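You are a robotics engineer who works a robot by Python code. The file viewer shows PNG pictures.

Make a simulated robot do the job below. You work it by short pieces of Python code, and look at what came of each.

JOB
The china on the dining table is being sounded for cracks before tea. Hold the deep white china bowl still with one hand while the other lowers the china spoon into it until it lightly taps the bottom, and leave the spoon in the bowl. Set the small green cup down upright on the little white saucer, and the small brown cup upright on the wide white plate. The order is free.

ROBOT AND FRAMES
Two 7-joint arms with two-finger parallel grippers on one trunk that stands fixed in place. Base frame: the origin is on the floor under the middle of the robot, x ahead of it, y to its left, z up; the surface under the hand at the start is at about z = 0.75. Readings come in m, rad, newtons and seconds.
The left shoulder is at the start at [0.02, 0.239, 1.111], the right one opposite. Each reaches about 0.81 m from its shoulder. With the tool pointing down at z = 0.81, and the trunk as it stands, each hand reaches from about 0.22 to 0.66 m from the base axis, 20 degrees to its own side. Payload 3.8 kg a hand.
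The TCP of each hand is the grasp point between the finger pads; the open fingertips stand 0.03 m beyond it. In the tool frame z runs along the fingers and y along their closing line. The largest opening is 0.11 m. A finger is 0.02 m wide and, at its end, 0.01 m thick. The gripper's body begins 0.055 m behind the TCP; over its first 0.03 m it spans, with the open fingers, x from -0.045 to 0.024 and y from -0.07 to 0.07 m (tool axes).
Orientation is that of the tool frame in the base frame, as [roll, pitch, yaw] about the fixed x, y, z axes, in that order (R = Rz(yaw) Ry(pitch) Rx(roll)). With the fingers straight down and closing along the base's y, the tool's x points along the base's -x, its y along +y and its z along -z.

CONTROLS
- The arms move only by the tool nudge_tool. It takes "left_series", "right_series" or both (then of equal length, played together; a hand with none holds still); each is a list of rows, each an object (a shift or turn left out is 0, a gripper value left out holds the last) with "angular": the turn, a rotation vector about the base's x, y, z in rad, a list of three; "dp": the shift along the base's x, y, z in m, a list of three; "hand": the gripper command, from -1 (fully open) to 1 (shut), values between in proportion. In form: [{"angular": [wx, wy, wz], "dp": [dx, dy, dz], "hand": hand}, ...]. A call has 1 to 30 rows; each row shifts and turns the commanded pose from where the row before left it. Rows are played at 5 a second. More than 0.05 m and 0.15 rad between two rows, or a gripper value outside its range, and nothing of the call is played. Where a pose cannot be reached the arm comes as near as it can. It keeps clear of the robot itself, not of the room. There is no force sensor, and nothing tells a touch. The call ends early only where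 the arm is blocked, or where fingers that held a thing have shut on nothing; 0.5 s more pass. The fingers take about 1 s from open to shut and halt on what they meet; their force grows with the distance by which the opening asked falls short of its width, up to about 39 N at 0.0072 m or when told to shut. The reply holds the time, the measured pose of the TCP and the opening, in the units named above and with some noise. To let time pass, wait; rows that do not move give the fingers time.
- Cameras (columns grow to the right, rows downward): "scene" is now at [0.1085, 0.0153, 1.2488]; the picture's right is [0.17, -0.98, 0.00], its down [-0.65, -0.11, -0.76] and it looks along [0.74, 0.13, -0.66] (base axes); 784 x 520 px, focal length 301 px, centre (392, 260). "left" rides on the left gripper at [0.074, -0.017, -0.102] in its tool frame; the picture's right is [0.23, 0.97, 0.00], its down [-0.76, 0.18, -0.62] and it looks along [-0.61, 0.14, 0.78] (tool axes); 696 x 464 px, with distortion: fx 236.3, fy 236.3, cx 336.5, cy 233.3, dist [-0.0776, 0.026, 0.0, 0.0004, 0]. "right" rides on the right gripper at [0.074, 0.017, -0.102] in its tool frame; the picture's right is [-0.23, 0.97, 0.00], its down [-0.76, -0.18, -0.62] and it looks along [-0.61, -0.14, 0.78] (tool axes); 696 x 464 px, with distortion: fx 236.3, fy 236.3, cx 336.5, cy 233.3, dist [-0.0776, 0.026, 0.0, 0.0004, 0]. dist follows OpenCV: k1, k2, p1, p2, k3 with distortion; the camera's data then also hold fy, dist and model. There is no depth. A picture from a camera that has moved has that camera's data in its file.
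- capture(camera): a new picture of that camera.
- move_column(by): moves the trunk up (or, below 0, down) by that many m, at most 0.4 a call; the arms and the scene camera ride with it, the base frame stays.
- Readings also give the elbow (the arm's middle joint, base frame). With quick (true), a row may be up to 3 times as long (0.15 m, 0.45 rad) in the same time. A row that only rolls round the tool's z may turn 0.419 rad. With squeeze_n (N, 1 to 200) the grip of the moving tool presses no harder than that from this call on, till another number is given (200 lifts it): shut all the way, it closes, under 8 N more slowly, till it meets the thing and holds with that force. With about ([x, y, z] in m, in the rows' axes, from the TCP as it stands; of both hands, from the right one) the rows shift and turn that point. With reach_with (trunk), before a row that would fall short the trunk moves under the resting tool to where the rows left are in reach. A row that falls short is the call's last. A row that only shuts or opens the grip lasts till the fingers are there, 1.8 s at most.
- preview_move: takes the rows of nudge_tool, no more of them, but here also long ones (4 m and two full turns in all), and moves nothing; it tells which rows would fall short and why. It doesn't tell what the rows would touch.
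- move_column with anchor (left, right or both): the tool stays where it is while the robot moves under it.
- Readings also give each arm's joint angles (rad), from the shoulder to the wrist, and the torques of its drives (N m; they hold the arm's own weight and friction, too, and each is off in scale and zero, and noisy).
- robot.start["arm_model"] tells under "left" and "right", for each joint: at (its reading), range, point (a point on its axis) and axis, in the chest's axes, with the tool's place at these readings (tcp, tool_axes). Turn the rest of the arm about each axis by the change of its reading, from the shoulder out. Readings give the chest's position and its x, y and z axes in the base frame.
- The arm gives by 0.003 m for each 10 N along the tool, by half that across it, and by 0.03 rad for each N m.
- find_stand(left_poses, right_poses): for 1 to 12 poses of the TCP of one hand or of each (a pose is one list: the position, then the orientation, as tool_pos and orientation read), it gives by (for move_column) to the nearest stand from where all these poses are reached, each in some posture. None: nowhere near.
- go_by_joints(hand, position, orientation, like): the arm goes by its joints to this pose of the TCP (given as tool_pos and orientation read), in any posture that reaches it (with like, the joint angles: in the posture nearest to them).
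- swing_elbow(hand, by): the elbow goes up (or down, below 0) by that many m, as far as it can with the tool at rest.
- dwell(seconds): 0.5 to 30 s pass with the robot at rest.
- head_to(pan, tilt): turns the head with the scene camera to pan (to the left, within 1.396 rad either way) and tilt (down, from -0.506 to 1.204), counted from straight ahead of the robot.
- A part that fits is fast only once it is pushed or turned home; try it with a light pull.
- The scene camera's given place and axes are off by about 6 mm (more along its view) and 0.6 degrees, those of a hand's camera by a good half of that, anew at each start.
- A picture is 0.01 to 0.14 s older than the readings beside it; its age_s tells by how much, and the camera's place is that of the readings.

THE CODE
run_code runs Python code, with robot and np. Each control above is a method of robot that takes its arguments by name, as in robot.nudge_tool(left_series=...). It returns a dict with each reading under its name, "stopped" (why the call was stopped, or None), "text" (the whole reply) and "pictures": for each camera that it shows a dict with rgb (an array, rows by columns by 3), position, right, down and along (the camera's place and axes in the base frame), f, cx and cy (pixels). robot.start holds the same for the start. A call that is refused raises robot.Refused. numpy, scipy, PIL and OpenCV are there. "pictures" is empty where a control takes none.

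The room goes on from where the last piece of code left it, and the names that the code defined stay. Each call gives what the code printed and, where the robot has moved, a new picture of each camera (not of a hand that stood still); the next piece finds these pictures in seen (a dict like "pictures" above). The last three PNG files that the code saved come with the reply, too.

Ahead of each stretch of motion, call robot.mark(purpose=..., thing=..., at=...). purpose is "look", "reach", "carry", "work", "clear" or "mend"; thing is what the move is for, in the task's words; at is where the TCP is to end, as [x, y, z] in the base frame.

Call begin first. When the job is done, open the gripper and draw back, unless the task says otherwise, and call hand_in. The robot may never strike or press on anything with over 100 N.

Request:
begin()

```text
The code runs in /workdir/runs/start0.
time_s: 0.0
left_tool_pos: [0.3725, 0.2478, 1.0249]
left_orientation: [-3.142, 0.001, -3.141]
left_grip_width: 0.11
left_joint angles: [1.375, 0.915, -0.979, 2.073, 1.681, -2.011, 1.148]
left_joint torques: [8.56, 1.74, 5.14, -0.35, 0.01, -0.02, -0.08]
left_elbow: [0.2338, 0.478, 1.0858]
right_tool_pos: [0.5276, -0.1579, 1.0307]
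right_orientation: [3.14, -0.002, -3.141]
right_grip_width: 0.11
right_joint angles: [1.611, 0.456, -1.279, 1.323, -1.613, 1.88, -2.276]
right_joint torques: [12.53, -1.04, 6.72, 0.93, -0.05, 0.09, 0.02]
right_elbow: [0.3209, -0.3553, 1.1283]
trunk travel left (down, up): [-0.207, 0.363]
chest position: [0.0003, 0.0008, 1.1103]
chest axes: [[1.0, 0.0, 0.0], [0.0, 1.0, 0.0], [0.0, 0.0, 1.0]]
head pan, tilt: [0.173, 0.714]
at 0 s; pictures: scene, right, left
```

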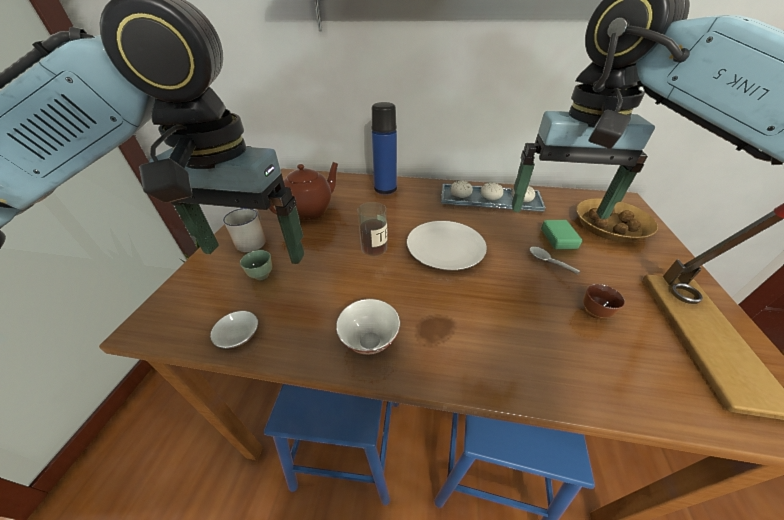

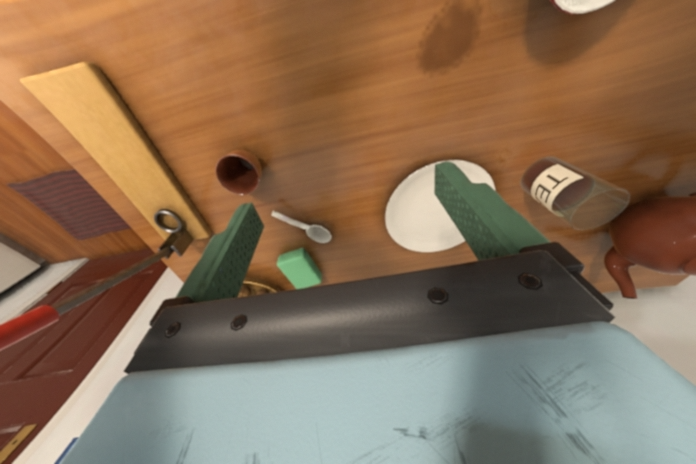

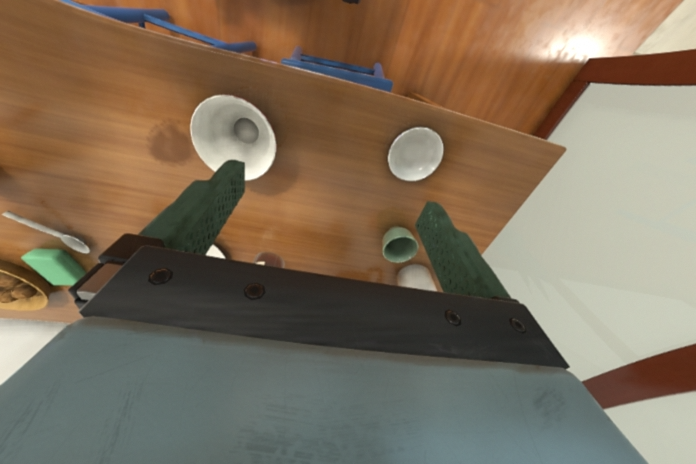

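```python
import cv2, json
from PIL import Image
S=robot.start
print(S.keys())
for k,p in S['pictures'].items():
    print(k,{a:(b if a!='rgb' else b.shape) for a,b in p.items()})
print(S['arm_model'])
def crop(p,box,s,name):
    im=Image.fromarray(p['rgb']).crop(box); im=im.resize((im.width*s,im.height*s),Image.BICUBIC); im.save(name)
P=S['pictures']
crop(P['scene'],(190,180,430,370),5,'a.png')
crop(P['scene'],(400,180,660,350),5,'b.png')
crop(P['right'],(190,130,400,300),5,'c.png')
```

```text
dict_keys(['stopped', 'text', 'time_s', 'left_tool_pos', 'left_orientation', 'left_grip_width', 'left_joint angles', 'left_joint torques', 'left_elbow', 'right_tool_pos', 'right_orientation', 'right_grip_width', 'right_joint angles', 'right_joint torques', 'right_elbow', 'trunk travel left (down, up)', 'chest position', 'chest axes', 'head pan, tilt', 'pictures', 'arm_model'])
scene {'position': array([0.1085, 0.0153, 1.2488]), 'right': array([ 0.1723, -0.985 ,  0.    ]), 'down': array([-0.6456, -0.1129, -0.7553]), 'along': array([ 0.744 ,  0.1301, -0.6554]), 'f': 301.4, 'cx': 392.0, 'cy': 260.0, 'age_s': 0.044, 'rgb': (520, 784, 3)}
right {'position': array([ 0.4561, -0.1386,  1.1319]), 'right': array([ 2.267e-01,  9.740e-01, -4.000e-04]), 'down': array([ 0.7621, -0.1771,  0.6228]), 'along': array([ 0.6066, -0.1415, -0.7823]), 'f': 236.3, 'cx': 336.5, 'cy': 233.3, 'fy': 236.3, 'dist': array([-0.0776,  0.026 ,  0.    ,  0.0004,  0.    ]), 'model': 'radial', 'age_s': 0.025, 'rgb': (464, 696, 3)}
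left {'position': array([0.2985, 0.2298, 1.1267]), 'right': array([-2.272e-01,  9.738e-01, -6.000e-04]), 'down': array([0.7623, 0.1782, 0.6222]), 'along': array([ 0.606 ,  0.1409, -0.7829]), 'f': 236.3, 'cx': 336.5, 'cy': 233.3, 'fy': 236.3, 'dist': array([-0.0776,  0.026 ,  0.    ,  0.0004,  0.    ]), 'model': 'radial', 'age_s': 0.044, 'rgb': (464, 696, 3)}
{'left': {'at': [1.37584, 0.91403, -0.97878, 2.0731, 1.6804, -2.0101, 1.1486], 'range': [[-1.15192, 2.96706], [-0.40143, 2.56563], [-2.56563, 2.56563], [0.03491, 2.51327], [-2.86234, 2.86234], [-2.00713, 2.00713], [-3.00197, 3.00197]], 'point': [[0.02, 0.1698, 0.0], [0.02, 0.2388, 0.0], [0.0779, 0.3154, -0.0114], [0.2354, 0.4791, -0.0257], [0.297, 0.4139, 0.0177], [0.3722, 0.2468, 0.1038], [0.3722, 0.2468, 0.0488]], 'axis': [[0.0, -1.0, 0.0], [0.1937, 0.0, 0.9811], [-0.599, -0.7919, 0.1183], [0.2728, -0.3408, -0.8997], [-0.3715, 0.8253, -0.4252], [-0.912, -0.4103, 0.0004], [0.0003, 0.0001, 1.0]], 'slides': [False, False, False, False, False, False, False], 'tcp': [0.3721, 0.2468, -0.0862], 'tool_axes': [[-1.0, -0.0005, 0.0003], [-0.0005, 1.0, -0.0001], [-0.0003, -0.0001, -1.0]]}, 'right': {'at': [1.61059, 0.45571, -1.27845, 1.32279, -1.61286, 1.87972, -2.27591], 'range': [[-1.15192, 2.96706], [-0.40143, 2.56563], [-2.56563, 2.56563], [0.03491, 2.51327], [-2.86234, 2.86234], [-2.00713, 2.00713], [-3.00197, 3.00197]], 'point': [[0.02, -0.1698, 0.0], [0.02, -0.2388, 0.0], [0.1068, -0.2814, 0.0035], [0.3214, -0.3553, 0.0205], [0.4029, -0.305, 0.0483], [0.5279, -0.1582, 0.1099], [0.5279, -0.1582, 0.0549]], 'axis': [[0.0, -1.0, 0.0], [0.0398, 0.0, -0.9992], [0.8972, -0.4401, 0.0357], [-0.1648, -0.2587, 0.9518], [0.6174, 0.7255, 0.3041], [-0.7616, 0.648, 0.0001], [0.0001, 0.0002, -1.0]], 'slides': [False, False, False, False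, False, False, False], 'tcp': [0.5279, -0.1582, -0.0801], 'tool_axes': [[-1.0, -0.0002, -0.0001], [-0.0002, 1.0, 0.0002], [0.0001, 0.0002, -1.0]]}}
at 0 s; pictures: a.png, b.png, c.png
```

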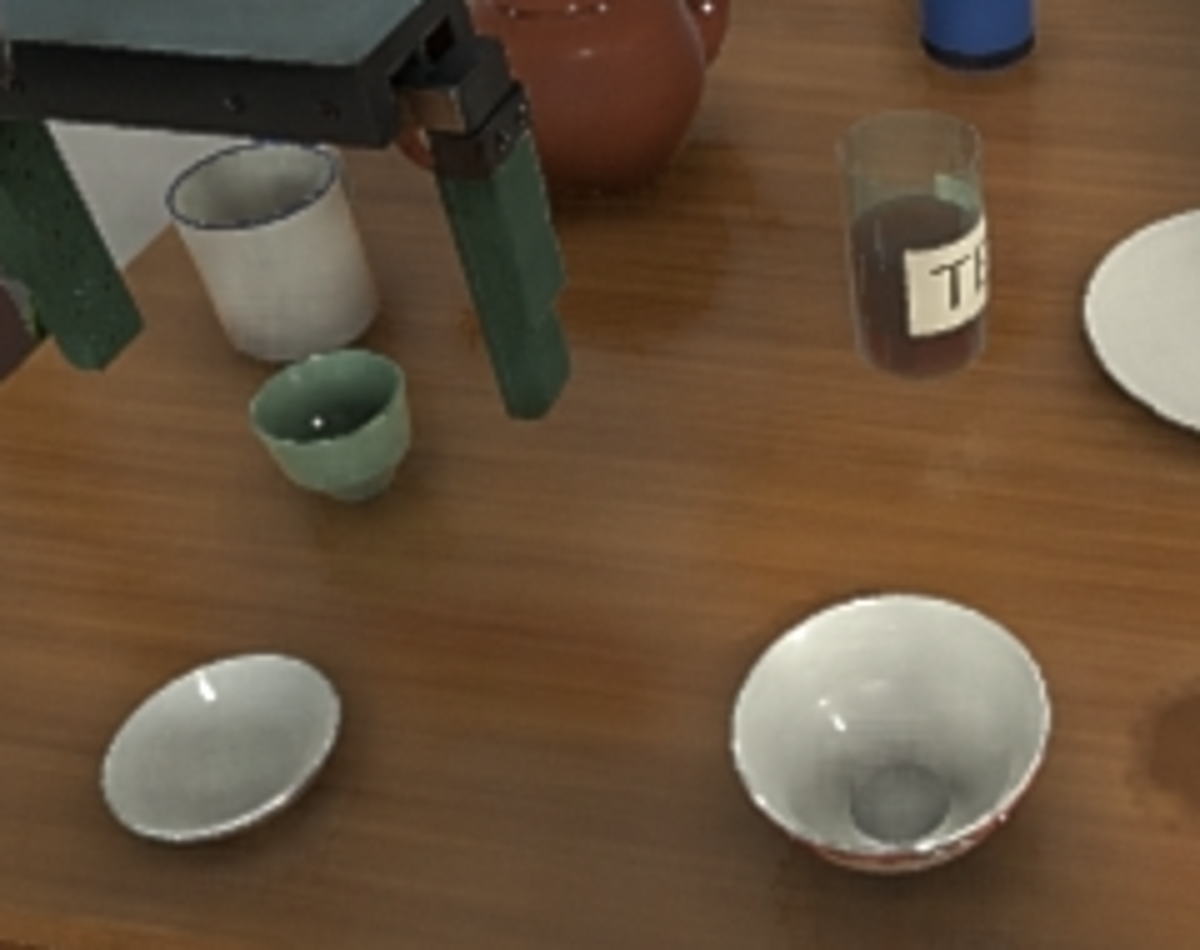

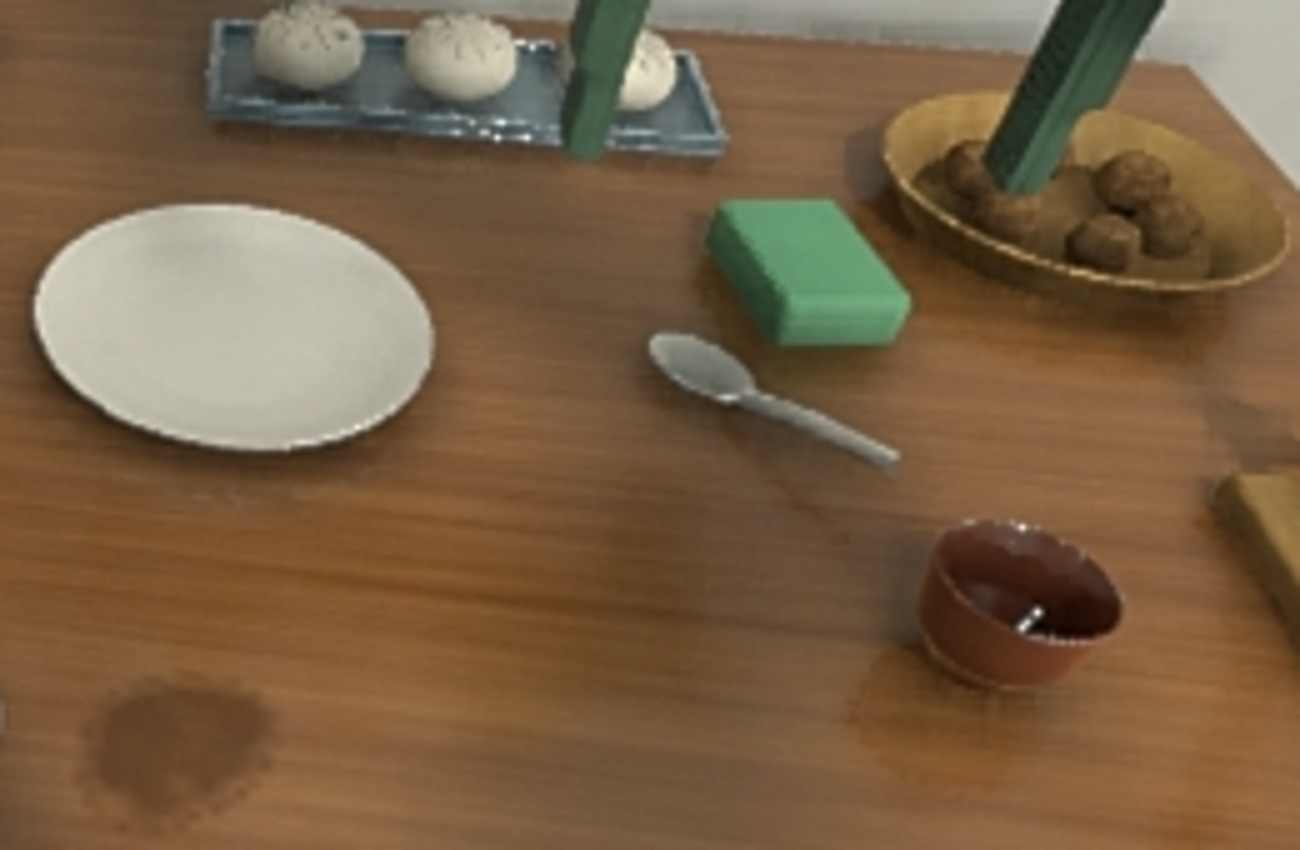

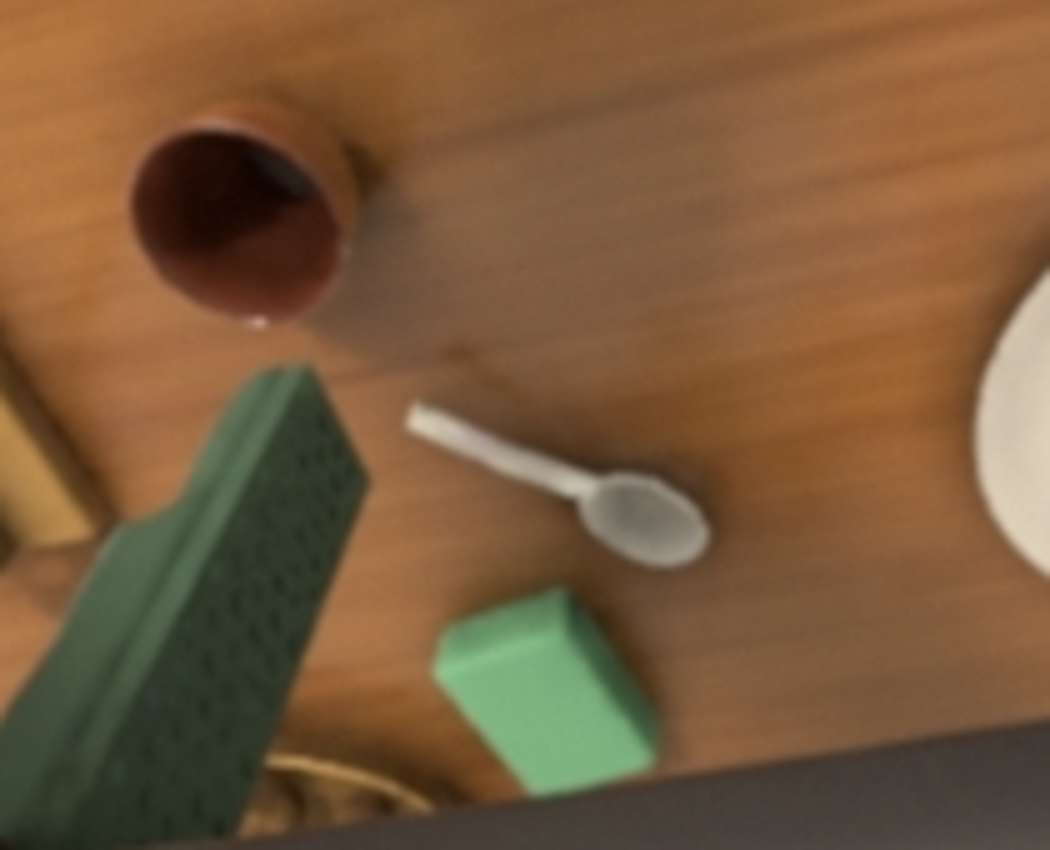

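```python
from scipy.spatial.transform import Rotation as Rot
from scipy.optimize import least_squares
def ray(p,u,v):
    if 'dist' in p:
        K=np.array([[p['f'],0,p['cx']],[0,p['fy'],p['cy']],[0,0,1.]])
        x,y=cv2.undistortPointsIter(np.array([[[u,v]]],float),K,np.array(p['dist']),None,None,(3,100,1e-9))[0,0]
    else: x=(u-p['cx'])/p['f']; y=(v-p['cy'])/p['f']
    d=np.array(p['along'])+x*np.array(p['right'])+y*np.array(p['down'])
    return np.array(p['position']),d/np.linalg.norm(d)
def onz(p,u,v,z):
    o,d=ray(p,u,v); return o+d*(z-o[2])/d[2]
def proj(p,X):
    X=np.atleast_2d(X)-p['position']; z=X@p['along']; x=X@p['right']/z; y=X@p['down']/z
    if 'dist' in p:
        k1,k2,p1,p2,k3=p['dist']; r2=x*x+y*y; s=1+k1*r2+k2*r2*r2+k3*r2**3
        x,y=x*s+2*p1*x*y+p2*(r2+2*x*x), y*s+p1*(r2+2*y*y)+2*p2*x*y
    return np.c_[p['cx']+p['f']*x,p['cy']+p['f']*y]
def tri(*obs):
    A=np.zeros((3,3));b=np.zeros(3);R=[]
    for p,u,v in obs:
        o,d=ray(p,u,v); M=np.eye(3)-np.outer(d,d);A+=M;b+=M@o;R.append((M,o))
    X=np.linalg.solve(A,b); return X,[round(np.linalg.norm(M@(X-o)),4) for M,o in R]
np.set_printoptions(precision=4,suppress=True)
crop(P['left'],(170,80,460,300),4,'a.png')
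crop(P['left'],(0,180,120,300),8,'b.png')
crop(P['right'],(370,130,640,300),4,'c.png')
```

```text
at 0 s; pictures: a.png, b.png, c.png
```

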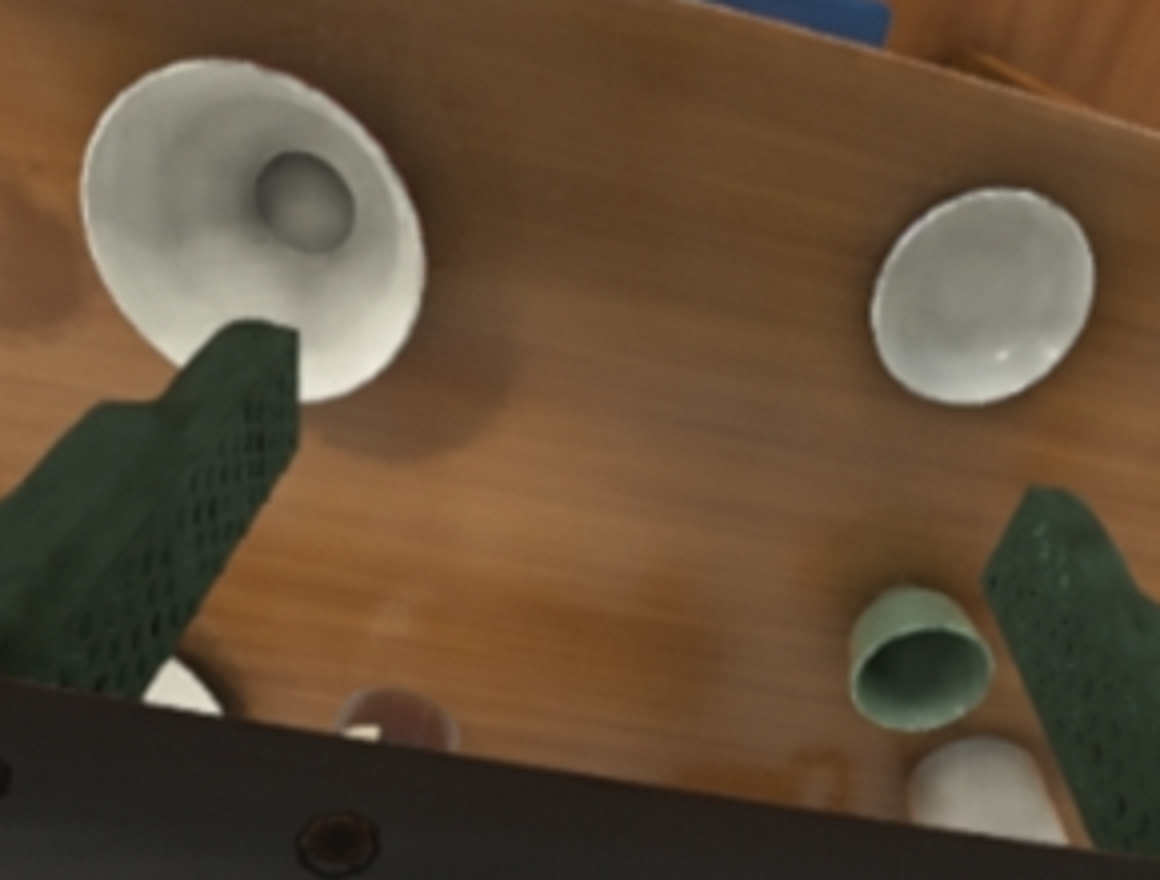

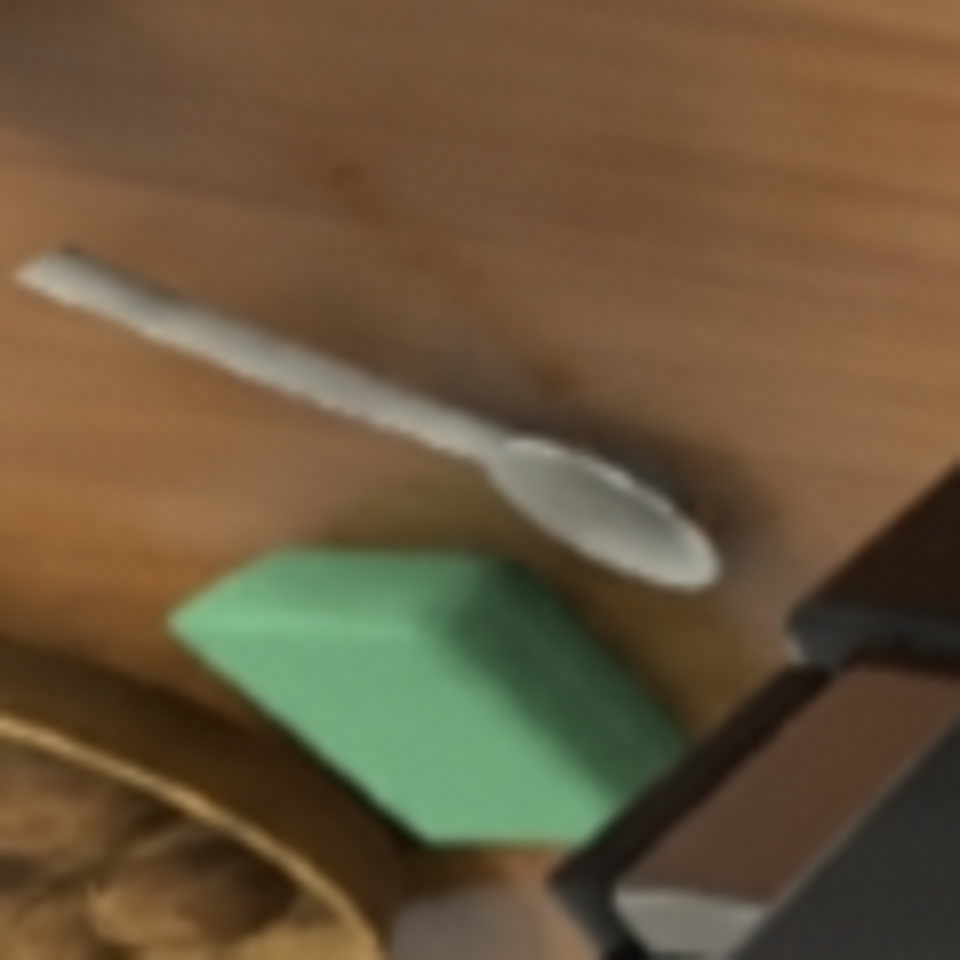

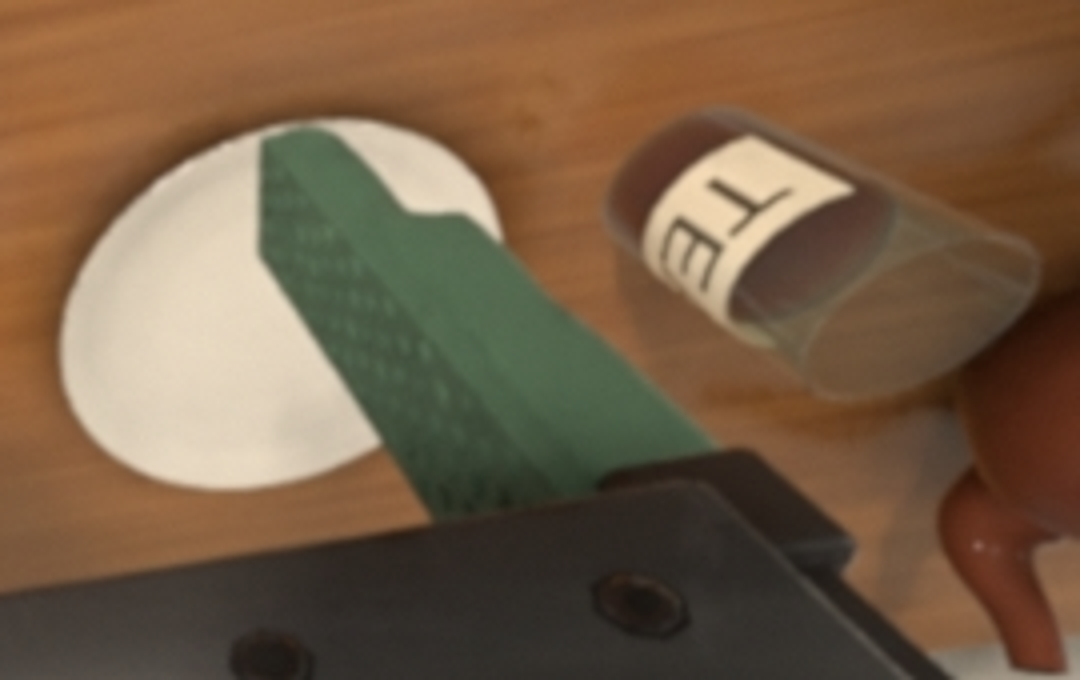

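```python
def C(pts,x0,y0,s): return [(x0+a/s-0.25,y0+b/s-0.25) for a,b in pts]
def fitc(obs,x0):
    def f(x):
        r=[]
        for p,pts in obs:
            for u,v in pts:
                X=onz(p,u,v,x[2]); r.append(np.hypot(*(X[:2]-x[:2]))-x[3])
        return r
    s=least_squares(f,x0); return s.x,np.sqrt(np.mean(s.fun**2))
sc,L0,R0=P['scene'],P['left'],P['right']
sa=lambda q:(sc,C(q,190,180,5)); sb=lambda q:(sc,C(q,400,180,5))
la=lambda q:(L0,C(q,170,80,4)); ra=lambda q:(R0,C(q,190,130,5)); rb=lambda q:(R0,C(q,370,130,4))
obs={}
obs['bowl']=[sa([(732,735),(770,650),(830,606),(900,593),(980,615),(1035,665),(1051,715),(1020,785),(950,840),(880,853),(800,837),(750,790)]),la([(82,195),(110,105),(160,68),(215,58),(300,85),(370,140),(415,215),(426,270),(400,355),(330,400),(170,355),(110,285)])]
obs['saucer']=[sa([(101,780),(130,718),(190,672),(265,653),(320,672),(342,715),(310,775),(250,822),(180,842),(125,826)]),la([(871,315),(900,240),(950,200),(1005,187),(1065,208),(1095,275),(1070,345),(1020,390),(965,405),(905,382)])]
obs['green']=[sa([(250,412),(280,370),(345,350),(385,357),(405,380),(385,417),(340,438),(295,445),(262,433)]),la([(852,685),(875,647),(930,627),(975,638),(993,668),(970,710),(915,731),(870,718)])]
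obs['brown']=[sb([(934,555),(950,528),(990,519),(1050,535),(1105,573),(1124,610),(1105,636),(1065,642),(1000,622),(955,590)]),ra([(130,200),(155,145),(210,122),(280,143),(330,195),(345,245),(315,300),(260,324),(195,305),(148,260)])]
obs['plate']=[sb([(34,310),(70,245),(140,212),(210,203),(310,222),(400,275),(434,340),(400,405),(340,440),(270,451),(160,433),(75,385)]),rb([(60,350),(90,260),(170,175),(260,128),(340,117),(430,140),(490,205),(90,440),(150,478),(230,491),(310,477),(375,448)])]
for k,o in obs.items():
    x=onz(o[0][0],*np.mean(o[0][1],0),0.78)
    print(k,fitc(o,[*x,0.04]))
lb=lambda q:(L0,C(q,0,180,8))
def T(*a): return tri(*[(p,*q[0]) for p,q in a])
print('spoon end',T(sb([(897,459)]),ra([(410,417)]),lb([(38,263)])))
print('spoon neck',T(sb([(748,396)]),ra([(588,488)]),lb([(497,448)])))
print('spoon tip',T(sb([(653,340)]),ra([(706,545)]),lb([(714,578)])))
print('bowl bottom',T(sa([(900,803)]),la([(305,202)])))
print('stain',tri((sc,436,329),(L0,170,141),(R0,449,36)))
print('table corner',tri((sc,100,346),(L0,566,149)))
print('table corner z .75',onz(sc,100,346,.75),onz(L0,566,149,.75))
for n,(u,v,z) in dict(mug=(249,243,.75),jar=(374,247,.75),sponge1=(555.5,249,.75),sponge2=(579,249,.75),sponge3=(542,230,.75),board=(644,279,.75),pot=(308,210,.75)).items(): print(n,onz(sc,u,v,z))
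print('jar top',T(sa([(908,150)]),rb([(920,315)])))
```

```text
bowl (array([0.4257, 0.1169, 0.8127, 0.0565]), np.float64(0.0028416301362959974))
saucer (array([0.3979, 0.3734, 0.7746, 0.0425]), np.float64(0.0023419662128529124))
green (array([0.5638, 0.4117, 0.8023, 0.0329]), np.float64(0.0020892717717892278))
brown (array([ 0.559 , -0.3107,  0.8256,  0.0307]), np.float64(0.003028246887343624))
plate (array([ 0.7167, -0.0145,  0.7901,  0.0969]), np.float64(0.0015282437727140187))
spoon end (array([ 0.6529, -0.3026,  0.7908]), [np.float64(0.0067), np.float64(0.0026), np.float64(0.0044)])
spoon neck (array([ 0.7082, -0.2566,  0.7751]), [np.float64(0.0061), np.float64(0.003), np.float64(0.0033)])
spoon tip (array([ 0.7442, -0.219 ,  0.7767]), [np.float64(0.0054), np.float64(0.0027), np.float64(0.0029)])
bowl bottom (array([0.4251, 0.1158, 0.7577]), [np.float64(0.0037), np.float64(0.0037)])
stain (array([ 0.4676, -0.0025,  0.7631]), [np.float64(0.0067), np.float64(0.0069), np.float64(0.0037)])
table corner (array([0.3301, 0.6137, 0.7579]), [np.float64(0.0036), np.float64(0.0036)])
table corner z .75 [0.3335 0.6179 0.75  ] [0.3299 0.627  0.75  ]
mug [0.6772 0.5068 0.75  ]
jar [0.7184 0.1705 0.75  ]
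sponge1 [ 0.7926 -0.3026  0.75  ]
sponge2 [ 0.8032 -0.3636  0.75  ]
sponge3 [ 0.8771 -0.2846  0.75  ]
board [ 0.7097 -0.4818  0.75  ]
pot [0.8642 0.4137 0.75  ]
jar top (array([0.6891, 0.1647, 0.8816]), [np.float64(0.001), np.float64(0.001)])
at 0 s; pictures: none, as the robot has not moved
```

```python
def pose(r,h): return np.array(r[h+'_tool_pos']),Rot.from_euler('xyz',r[h+'_orientation']).as_matrix()
def avg(cam,n=5):
    ps=[robot.capture(camera=cam) for _ in range(n)]
    q=[r['pictures'][cam] for r in ps]; p=dict(q[-1])
    p['rgb']=np.mean([a['rgb'] for a in q],0).round().astype(np.uint8)
    for k in('position','right','down','along'): p[k]=np.mean([a[k] for a in q],0)
    p['cam']=cam
    return p,ps[-1]
sc,r=avg('scene');L0,_=avg('left');R0,_=avg('right')
print(r['text'])
for h,p in(('left',L0),('right',R0)):
    t,Rm=pose(S,h)
    pts=np.array([[x,y,0.03] for y in(-.055,.055) for x in(.01,-.01)])
    print(h,proj(p,t+pts@Rm.T),proj(sc,t+pts@Rm.T))
def ortho(p,z,x0=0.28,x1=1.0,y0=-0.6,y1=0.65,res=0.001):
    xs=np.arange(x1,x0,-res);ys=np.arange(y1,y0,-res)
    X,Y=np.meshgrid(xs,ys,indexing='ij');uv=proj(p,np.c_[X.ravel(),Y.ravel(),np.full(X.size,z)]).astype(np.float32)
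    return cv2.remap(p['rgb'],uv[:,0].reshape(X.shape),uv[:,1].reshape(X.shape),cv2.INTER_CUBIC)
Image.fromarray(ortho(sc,.75)).save('a.png')
crop(sc,(130,100,330,280),5,'b.png');crop(sc,(490,70,690,250),5,'c.png')
```

```text
taken
left [[250.7125 165.7015]
 [250.2699 194.8685]
 [423.4316 202.2929]
 [410.867  226.2457]] [[287.6418 266.1562]
 [294.2169 256.0188]
 [208.2716 256.4096]
 [217.5122 246.9817]]
right [[246.0857 199.5792]
 [259.0268 223.881 ]
 [420.7224 162.2341]
 [421.298  192.0299]] [[595.4663 224.9214]
 [591.0479 217.4914]
 [516.7476 217.6693]
 [514.9795 210.6965]]
at 0 s; pictures: a.png, b.png, c.png
```

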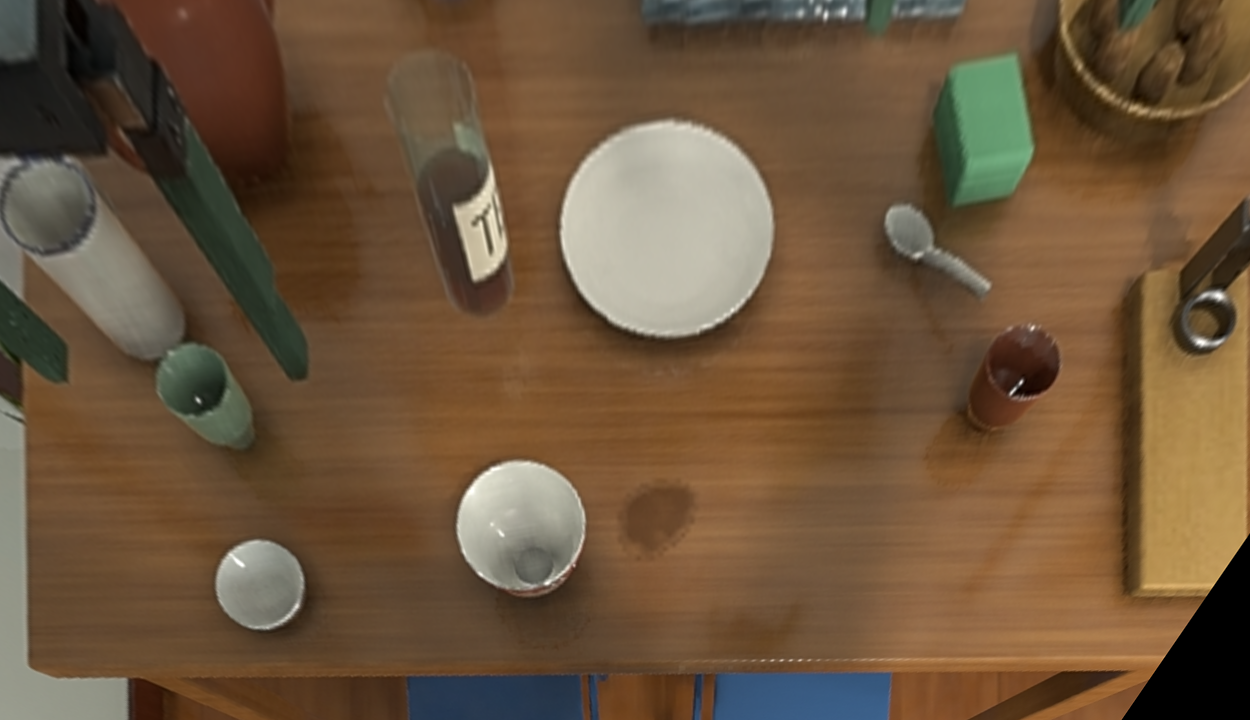

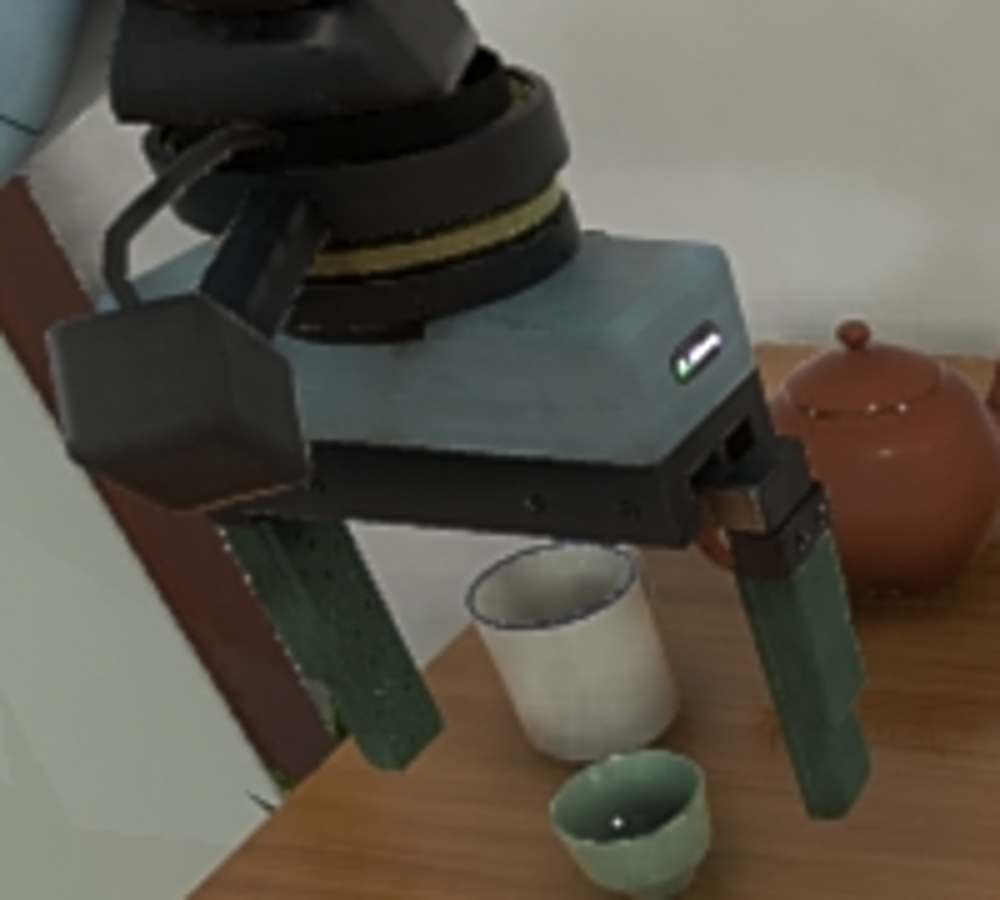

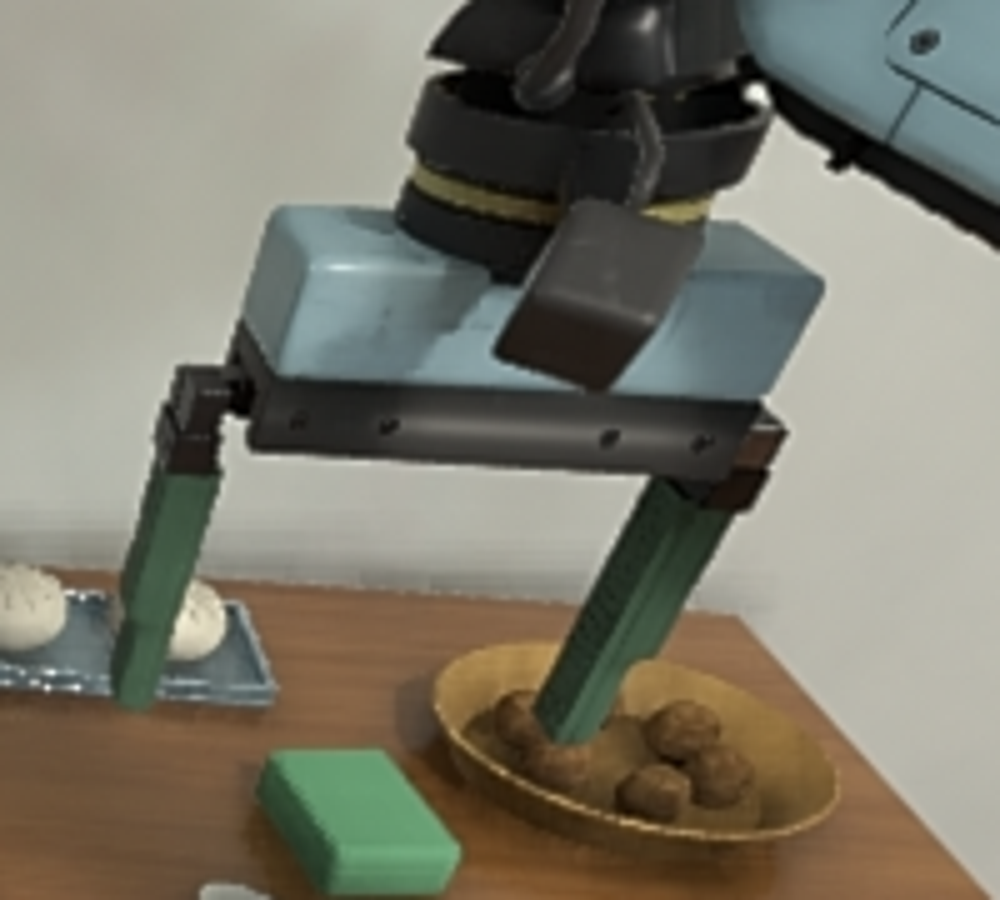

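```python
CAM=['scene','left','right']
def corr(p,c):
    B=np.c_[p['right'],p['down'],p['along']]; U,_,V=np.linalg.svd(B);B=U@V
    q=dict(p); q['position']=p['position']+B@c[:3]; B=B@Rot.from_rotvec(c[3:]).as_matrix()
    q['right'],q['down'],q['along']=B.T; return q
def nrm(p,pts):
    pts=np.array(pts,float)
    if 'dist' in p:
        K=np.array([[p['f'],0,p['cx']],[0,p['fy'],p['cy']],[0,0,1.]])
        xy=cv2.undistortPointsIter(pts[:,None],K,np.array(p['dist']),None,None,(3,100,1e-9))[:,0]
    else: xy=(pts-[p['cx'],p['cy']])/p['f']
    return np.c_[xy,np.ones(len(xy))]
for k in CAM: P[k]['cam']=k
circ={k:list(v) for k,v in obs.items()}
pnts={'end':[sb([(897,459)]),ra([(410,417)]),lb([(38,263)])],'neck':[sb([(748,396)]),ra([(588,488)]),lb([(497,448)])],'tip':[sb([(653,340)]),ra([(706,545)]),lb([(714,578)])],
'bb':[sa([(900,803)]),la([(305,202)])],'T_stain':[(sc,[(436,329)]),(L0,[(171,141)]),(R0,[(449,36)])],'T_corner':[(sc,[(99.5,346)]),(L0,[(566.5,149)])],
'sp1':[sb([(910,298)]),ra([(434,668)]),lb([(168,625)])],'sp2':[sb([(724,200)]),ra([(657,757)])],'sp3':[sb([(832,199)]),lb([(428,843)])],
'lab':[sa([(905,252)]),rb([(855,189)])],'lab2':[sa([(910,336)]),rb([(749,136)])]}
tl=pose(S,'left');tr=pose(S,'right')
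# (picture, uv, toolpose, sx, sy)
fing=[(L0,la([(298,330)])[1][0],tl,1,-1),(L0,la([(298,446)])[1][0],tl,-1,-1),(L0,la([(1030,486)])[1][0],tl,1,1),(L0,la([(982,578)])[1][0],tl,-1,1),
(R0,ra([(308,366)])[1][0],tr,1,-1),(R0,ra([(370,482)])[1][0],tr,-1,-1),(R0,rb([(262,142)])[1][0],tr,1,1),(R0,rb([(259,251)])[1][0],tr,-1,1),
(sc,C([(810,815)],130,100,5)[0],tl,1,-1),(sc,C([(402,770)],130,100,5)[0],tl,1,1),(sc,C([(443,727)],130,100,5)[0],tl,-1,1),
(sc,C([(556,743)],490,70,5)[0],tr,1,-1),(sc,C([(532,708)],490,70,5)[0],tr,-1,-1),(sc,C([(151,709)],490,70,5)[0],tr,1,1)]
def BA(verbose=True):
    cn=list(circ);pn=list(pnts)
    x0=[0]*18+[0.75,0.01,0.056,0.03]
    for k in cn:
        o=circ[k]; x0+=list(EST[k]) if k in EST else [*onz(o[0][0],*np.mean(o[0][1],0),0.78),0.04]
    for k in pn: x0+=list(T(*pnts[k])[0])
    N={k:[nrm(p,q) for p,q in circ[k]] for k in cn}
    def f(x,rep=False):
        cc={k:x[6*i:6*i+6] for i,k in enumerate(CAM)};r=[];cache={}
        def cp(p):
            if id(p) not in cache: cache[id(p)]=corr(p,cc[p['cam']])
            return cache[id(p)]
        for k in CAM:
            s=1 if k=='scene' else .58
            r+=list(cc[k]/(s*np.array([.004,.004,.007,.007,.007,.007])))
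        r+=[(x[18]-.75)/.004,(x[19]-.01)/.001,(x[20]-.0555)/.0015,(x[21]-.03)/.002]
        i=22
        for k in cn:
            c=x[i:i+4];i+=4
            for (p,q),n in zip(circ[k],N[k]):
                pp=cp(p);d=n@np.array([pp['right'],pp['down'],pp['along']]);o=pp['position']
                X=o+d*((c[2]-o[2])/d[:,2])[:,None];a=np.arctan2(X[:,1]-c[1],X[:,0]-c[0])
                g=lambda a:proj(pp,c[:3]+c[3]*np.c_[np.cos(a),np.sin(a),0*a])
                u=g(a);t=g(a+.01)-u;t/=np.linalg.norm(t,axis=1)[:,None];e=np.array(q)-u
                e=e[:,0]*t[:,1]-e[:,1]*t[:,0];r+=list(e/(0.8*np.sqrt(max(1,len(e)/8))))
                if rep: print(' ',k,p['cam'],round(np.sqrt(np.mean(e**2)),2),end=';')
        for k in pn:
            X=x[i:i+3];i+=3
            if k.startswith('T_'): r.append((X[2]-x[18])/.0003)
            for p,q in pnts[k]:
                e=proj(cp(p),X)[0]-q[0];r+=list(e/.8)
                if rep and np.abs(e).max()>1.2: print(' !',k,p['cam'],e)
        for p,uv,(t,Rm),sx,sy in fing:
            e=proj(cp(p),t+Rm@[sx*x[19],sy*x[20],x[21]])[0]-uv;r+=list(e/1.0)
        return np.array(r)
    s=least_squares(f,x0,x_scale=0.01,loss='soft_l1');x=s.x
    sd=np.sqrt(np.diag(np.linalg.pinv(s.jac.T@s.jac)))
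    for i,k in enumerate(CAM): CC[k]=x[6*i:6*i+6]
    EST['table']=x[18];i=22
    if verbose: f(x,True);print();print(CC,x[18:22],sd[18:22])
    for k in cn:
        EST[k]=x[i:i+4]
        if verbose:print(k,EST[k],sd[i:i+4])
        i+=4
    for k in pn:
        EST[k]=x[i:i+3]
        if verbose and not k.startswith('T_f'):print(k,EST[k],sd[i:i+3])
        i+=3
EST={};CC={}
BA()
cal=lambda p:corr(p,CC[p['cam']])
```

```text
bowl scene 0.36;  bowl left 0.54;  saucer scene 0.28;  saucer left 0.26;  green scene 0.23;  green left 0.14;  brown scene 0.23;  brown right 0.38;  plate scene 0.31;  plate right 0.42; ! T_stain scene [-0.8141  1.3344]
 ! T_stain left [-0.2568  1.88  ]

{'scene': array([-0.0054,  0.0022,  0.0022, -0.0058,  0.0011,  0.0112]), 'left': array([ 0.0005,  0.0019,  0.0051,  0.0033, -0.0011,  0.0037]), 'right': array([-0.0065, -0.0014,  0.0028, -0.0018,  0.0055, -0.0003])} [0.7513 0.0093 0.0561 0.0287] [0.0026 0.0003 0.0005 0.0018]
bowl [0.4247 0.1201 0.8098 0.0559] [0.0015 0.0008 0.0027 0.0005]
saucer [0.3993 0.3776 0.7712 0.0424] [0.0018 0.0021 0.0039 0.0006]
green [0.5646 0.4139 0.7994 0.0327] [0.0057 0.0043 0.0065 0.0008]
brown [ 0.5685 -0.3231  0.8007  0.0322] [0.0019 0.002  0.0031 0.0005]
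plate [ 0.7307 -0.0122  0.7688  0.1009] [0.0035 0.0014 0.004  0.001 ]
end [ 0.658  -0.3086  0.7778] [0.0031 0.003  0.004 ]
neck [ 0.7141 -0.2614  0.7624] [0.0036 0.0027 0.0042]
tip [ 0.7503 -0.223   0.7647] [0.0039 0.0025 0.0042]
bb [0.424  0.1198 0.7556] [0.0021 0.0012 0.0042]
T_stain [ 0.4695 -0.0012  0.7513] [0.0017 0.0012 0.0026]
T_corner [0.3337 0.6245 0.7513] [0.002  0.0036 0.0027]
sp1 [ 0.778  -0.3461  0.7825] [0.005  0.0041 0.0045]
sp2 [ 0.8393 -0.2661  0.7933] [0.013  0.0052 0.0101]
sp3 [ 0.8679 -0.3313  0.7831] [0.0069 0.005  0.0051]
lab [0.6651 0.1666 0.8339] [0.0033 0.0025 0.0039]
lab2 [0.6661 0.1672 0.7834] [0.0035 0.0026 0.0044]
at 0 s; pictures: none, as the robot has not moved
```

```python
AM=S['arm_model']
Rz=lambda a:Rot.from_euler('z',a,degrees=True).as_matrix()
Ry=lambda a:Rot.from_euler('y',a,degrees=True).as_matrix()
Rx=lambda a:Rot.from_euler('x',a,degrees=True).as_matrix()
D=np.diag([-1.,1,-1])
def ori(yaw,tilt,flip=False): return Rz(yaw)@Ry(-tilt)@D@(Rz(180) if flip else np.eye(3))
eul=lambda R:list(Rot.from_matrix(R).as_euler('xyz'))
def fk(h,q,chest):
    m=AM[h];Rm=np.eye(3);t=np.zeros(3);pts=[]
    for a,p,ax,qq in zip(m['at'],m['point'],m['axis'],q):
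        p=np.array(p);pts.append(Rm@p+t+chest);r=Rot.from_rotvec(np.array(ax)*(qq-a)).as_matrix()
        t=Rm@(p-r@p)+t;Rm=Rm@r
    return Rm@np.array(m['tcp'])+t+chest,Rm@np.array(m['tool_axes']).T,np.array(pts)
for t in (45,50,55):
    R=ori(18,t,True);p=np.array([.7307,-.0122,.795])-.012*R[:,2]
    print(t,np.linalg.norm(p-.19*R[:,2]-[.02,-.239,1.111-.12]),robot.find_stand(right_poses=[list(p)+eul(R),list(p+[0,0,.06])+eul(R)])['text'])
for t in (40,45,50):
    R=ori(43,t,True);p=np.array([.669,-.299,.775])-.02*R[:,2]
    print(t,np.linalg.norm(p-.19*R[:,2]-[.02,-.239,1.111-.12]),robot.find_stand(right_poses=[list(p)+eul(R)])['text'])
```

```text
45 0.6055165179827144 by: None
50 0.5949625304213157 by: None
55 0.58605036399179 by: -0.1
40 0.5735567792297499 by: -0.1
45 0.567976615146019 by: -0.2
50 0.5636453055816135 by: -0.2
at 0 s; pictures: scene
```

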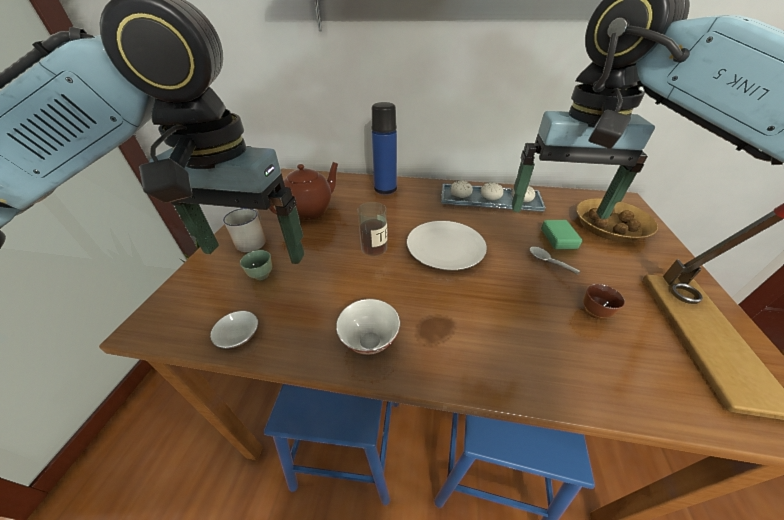

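```python
cs,cl,cr=cal(sc),cal(L0),cal(R0)
o,d1=ray(cs,688,266);_,d2=ray(cs,783,209);n=np.cross(d1,d2)
for uv in[(170,250),(110,284),(55,312),(0,336)]:
    o2,d=ray(cr,*uv);print(o2+d*((o-o2)@n)/(d@n))
print(tri((cs,777,212),(cr,55,312)))
print('jar',T((cs,sa([(908,150)])[1]),(cr,rb([(920,315)])[1])))
def ik(h,p,R,chest,q0):
    lo,hi=np.array(AM[h]['range']).T
    def f(q):
        t,Rm,_=fk(h,q,chest);return np.r_[(t-p)*10,Rot.from_matrix(Rm@R.T).as_rotvec()*3,(q-q0)*.02]
    s=least_squares(f,np.clip(q0,lo+1e-3,hi-1e-3),bounds=(lo,hi));return s.x,np.linalg.norm(s.fun[:6])
def slerp(R0,R1,s): return Rot.from_rotvec(Rot.from_matrix(R1@R0.T).as_rotvec()*s).as_matrix()@R0
for drop in(.1,.14):
    ch=np.array([0,0,1.1103-drop]);q=np.array(S['right_joint angles']);print('drop',drop)
    W=[(np.array([.5276,-.158,1.03-drop]),ori(0,0),'start'),(np.array([.51,-.24,.92]),ori(-90,0),'mid')]
    for nm,c,y,t,b in[('pre',[.5685,-.323,.85],5,55,.06),('cup',[.5685,-.323,.788],5,55,.012),('up',[.59,-.28,.86],8,55,.012),('plateup',[.725,-.015,.84],18,55,.012),('plate',[.725,-.015,.795],18,55,.012),('back',[.66,-.1,.87],25,50,.012),('spoon',[.669,-.299,.775],43,40,.02),('lift',[.62,-.25,.87],43,40,.02),('bowl',[.39,.06,.83],60,8,.02)]:
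        R=ori(y,t,True);W.append((np.array(c)-b*R[:,2],R,nm))
    for a,b in zip(W,W[1:]):
        for s in np.linspace(0,1,8)[1:]: q,e=ik('right',a[0]+(b[0]-a[0])*s,slerp(a[1],b[1],s),ch,q)
        pts=fk('right',q,ch)[2];print(b[2],q.round(2),round(e,3),pts[3].round(3),pts[5].round(3))
```

```text
[ 0.6684 -0.5108  0.8154]
[ 0.6302 -0.512   0.9263]
[ 0.6064 -0.5081  0.9855]
[ 0.5889 -0.5015  1.0205]
(array([ 0.6055, -0.506 ,  0.9862]), [np.float64(0.0002), np.float64(0.0002)])
jar (array([0.6955, 0.1701, 0.871 ]), [np.float64(0.0002), np.float64(0.0002)])
drop 0.1
mid [ 1.56  0.68 -1.24  1.47 -1.61  1.89 -0.79] 0.0 [ 0.289 -0.419  1.017] [ 0.51 -0.24  1.11]
pre [ 1.03  1.23 -1.    2.1  -2.39  1.01  0.89] 0.0 [ 0.14  -0.535  0.957] [ 0.364 -0.341  0.993]
cup [ 0.91  1.1  -1.07  1.9  -2.59  0.84  0.92] 0.0 [ 0.163 -0.514  0.916] [ 0.404 -0.337  0.904]
up [ 1.09  0.99 -1.06  1.89 -2.43  1.    0.81] 0.0 [ 0.201 -0.495  0.931] [ 0.426 -0.303  0.976]
plateup [ 1.3   0.12 -1.19  0.97 -2.49  0.84  0.61] 0.0 [ 0.334 -0.252  0.933] [ 0.568 -0.066  0.956]
plate [ 1.23  0.11 -1.21  0.91 -2.54  0.76  0.63] 0.0 [ 0.329 -0.246  0.913] [ 0.568 -0.066  0.911]
back [ 1.28  0.49 -1.15  1.44 -2.25  1.02  0.49] 0.0 [ 0.308 -0.367  0.938] [ 0.52  -0.165  1.   ]
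spoon [ 1.18  0.68 -1.01  0.97 -1.59  1.07 -0.65] 0.0 [ 0.273 -0.422  0.925] [ 0.57  -0.391  0.936]
lift [ 1.27  0.81 -1.02  1.4  -1.66  1.18 -0.26] 0.0 [ 0.255 -0.455  0.954] [ 0.521 -0.342  1.031]
bowl [ 1.43  0.14 -1.33  1.72 -1.75  1.68  0.49] 0.0 [ 0.341 -0.255  0.972] [0.375 0.035 1.038]
drop 0.14
mid [ 1.64  0.65 -1.23  1.42 -1.58  1.96 -0.8 ] 0.0 [ 0.292 -0.412  0.998] [ 0.51 -0.24  1.11]
pre [ 1.15  1.23 -1.01  2.1  -2.28  1.08  0.84] 0.0 [ 0.145 -0.535  0.932] [ 0.364 -0.341  0.993]
cup [ 1.01  1.12 -1.09  1.93 -2.49  0.9   0.89] 0.0 [ 0.165 -0.518  0.895] [ 0.404 -0.337  0.904]
up [ 1.19  1.   -1.06  1.89 -2.34  1.06  0.78] 0.0 [ 0.207 -0.496  0.911] [ 0.426 -0.303  0.976]
plateup [ 1.37  0.13 -1.19  0.99 -2.43  0.9   0.6 ] 0.0 [ 0.339 -0.255  0.916] [ 0.568 -0.066  0.956]
plate [ 1.3   0.13 -1.22  0.96 -2.48  0.82  0.63] 0.0 [ 0.334 -0.253  0.894] [ 0.568 -0.066  0.911]
back [ 1.36  0.49 -1.14  1.44 -2.19  1.07  0.48] 0.0 [ 0.313 -0.367  0.92 ] [ 0.52  -0.165  1.   ]
spoon [ 1.25  0.69 -1.01  1.01 -1.6   1.13 -0.6 ] 0.0 [ 0.275 -0.426  0.902] [ 0.57  -0.391  0.936]
lift [ 1.35  0.8  -1.01  1.38 -1.64  1.25 -0.25] 0.0 [ 0.261 -0.452  0.932] [ 0.521 -0.342  1.031]
bowl [ 1.52  0.13 -1.3   1.7  -1.66  1.71  0.5 ] 0.0 [ 0.343 -0.252  0.961] [0.375 0.035 1.038]
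at 0 s; pictures: none, as the robot has not moved
```

```python
from scipy.interpolate import CubicSpline
def ease(n,a=.25):
    t=(np.arange(n)+.5)/n;v=np.minimum(1,np.minimum(t,1-t)/a);return np.r_[0,np.cumsum(v)/v.sum()]
def rows(poses,hand=None):
    out=[]
    for i,(a,b) in enumerate(zip(poses,poses[1:])):
        r={'dp':[float(x) for x in b[0]-a[0]],'angular':[float(x) for x in Rot.from_matrix(b[1]@a[1].T).as_rotvec()]}
        if hand is not None: r['hand']=float(hand if np.isscalar(hand) else hand[i])
        out.append(r)
    return out
def bez(pts,s):
    pts=np.array(pts,float)
    while len(pts)>1: pts=pts[:-1]*(1-s)+pts[1:]*s
    return pts[0]
def path(h,pts,R1,n,a=.25,w=(0,1)):
    p0,R0_=pose(last,h)
    if R1 is None:R1=R0_
    return [(bez([p0]+list(pts),s),slerp(R0_,R1,np.clip((s-w[0])/(w[1]-w[0]),0,1))) for s in ease(n,a)]
gw=lambda w:1-2*w/0.11
def show(r):
    print(r['stopped'],r['time_s'],r['chest position'])
    for h in('left','right'): print(h,r[h+'_tool_pos'],r[h+'_orientation'],r[h+'_grip_width'],r[h+'_joint angles'],r[h+'_joint torques'],r[h+'_elbow'])
RL=ori(15,15);RR=ori(5,55,True)
preL=np.array([.5646,.414,.80])-.085*RL[:,2]
preR=np.array([.5685,-.323,.80])-.10*RR[:,2]
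robot.mark(purpose='reach',thing='small brown cup and small green cup',at=[float(x) for x in preR])
last=robot.move_column(by=-0.1);show(last)
n=27
pl=path('left',[preL],RL,n)
p0,Rr0=pose(last,'right')
pr=[(p0+(preR-p0)*s,Rz(5*s)@Ry(-55*s)@D@Rz(180*s)) for s in ease(n,.15)];pr[0]=(p0,Rr0)
print(max(np.linalg.norm(r['angular']) for r in rows(pr)))
print(robot.preview_move(left_series=rows(pl),right_series=rows(pr))['text'])
```

```text
None 1.9 [-0.0004, -0.0011, 1.0097]
left [0.3717, 0.2474, 0.9242] [-3.142, 0.001, -3.141] 0.11 [1.381, 0.913, -0.977, 2.07, 1.682, -2.012, 1.148] [8.19, 2.19, 4.71, 0.06, -0.14, 0.09, -0.12] [0.2346, 0.4811, 0.9837]
right [0.5263, -0.1586, 0.9315] [3.14, 0.0, -3.141] 0.11 [1.616, 0.456, -1.283, 1.323, -1.607, 1.878, -2.274] [12.7, -0.41, 6.32, 1.53, -0.18, 0.04, 0.01] [0.3187, -0.3541, 1.0328]
0.14077122360844635
every row is in reach
at 2 s; pictures: scene, right, left
```

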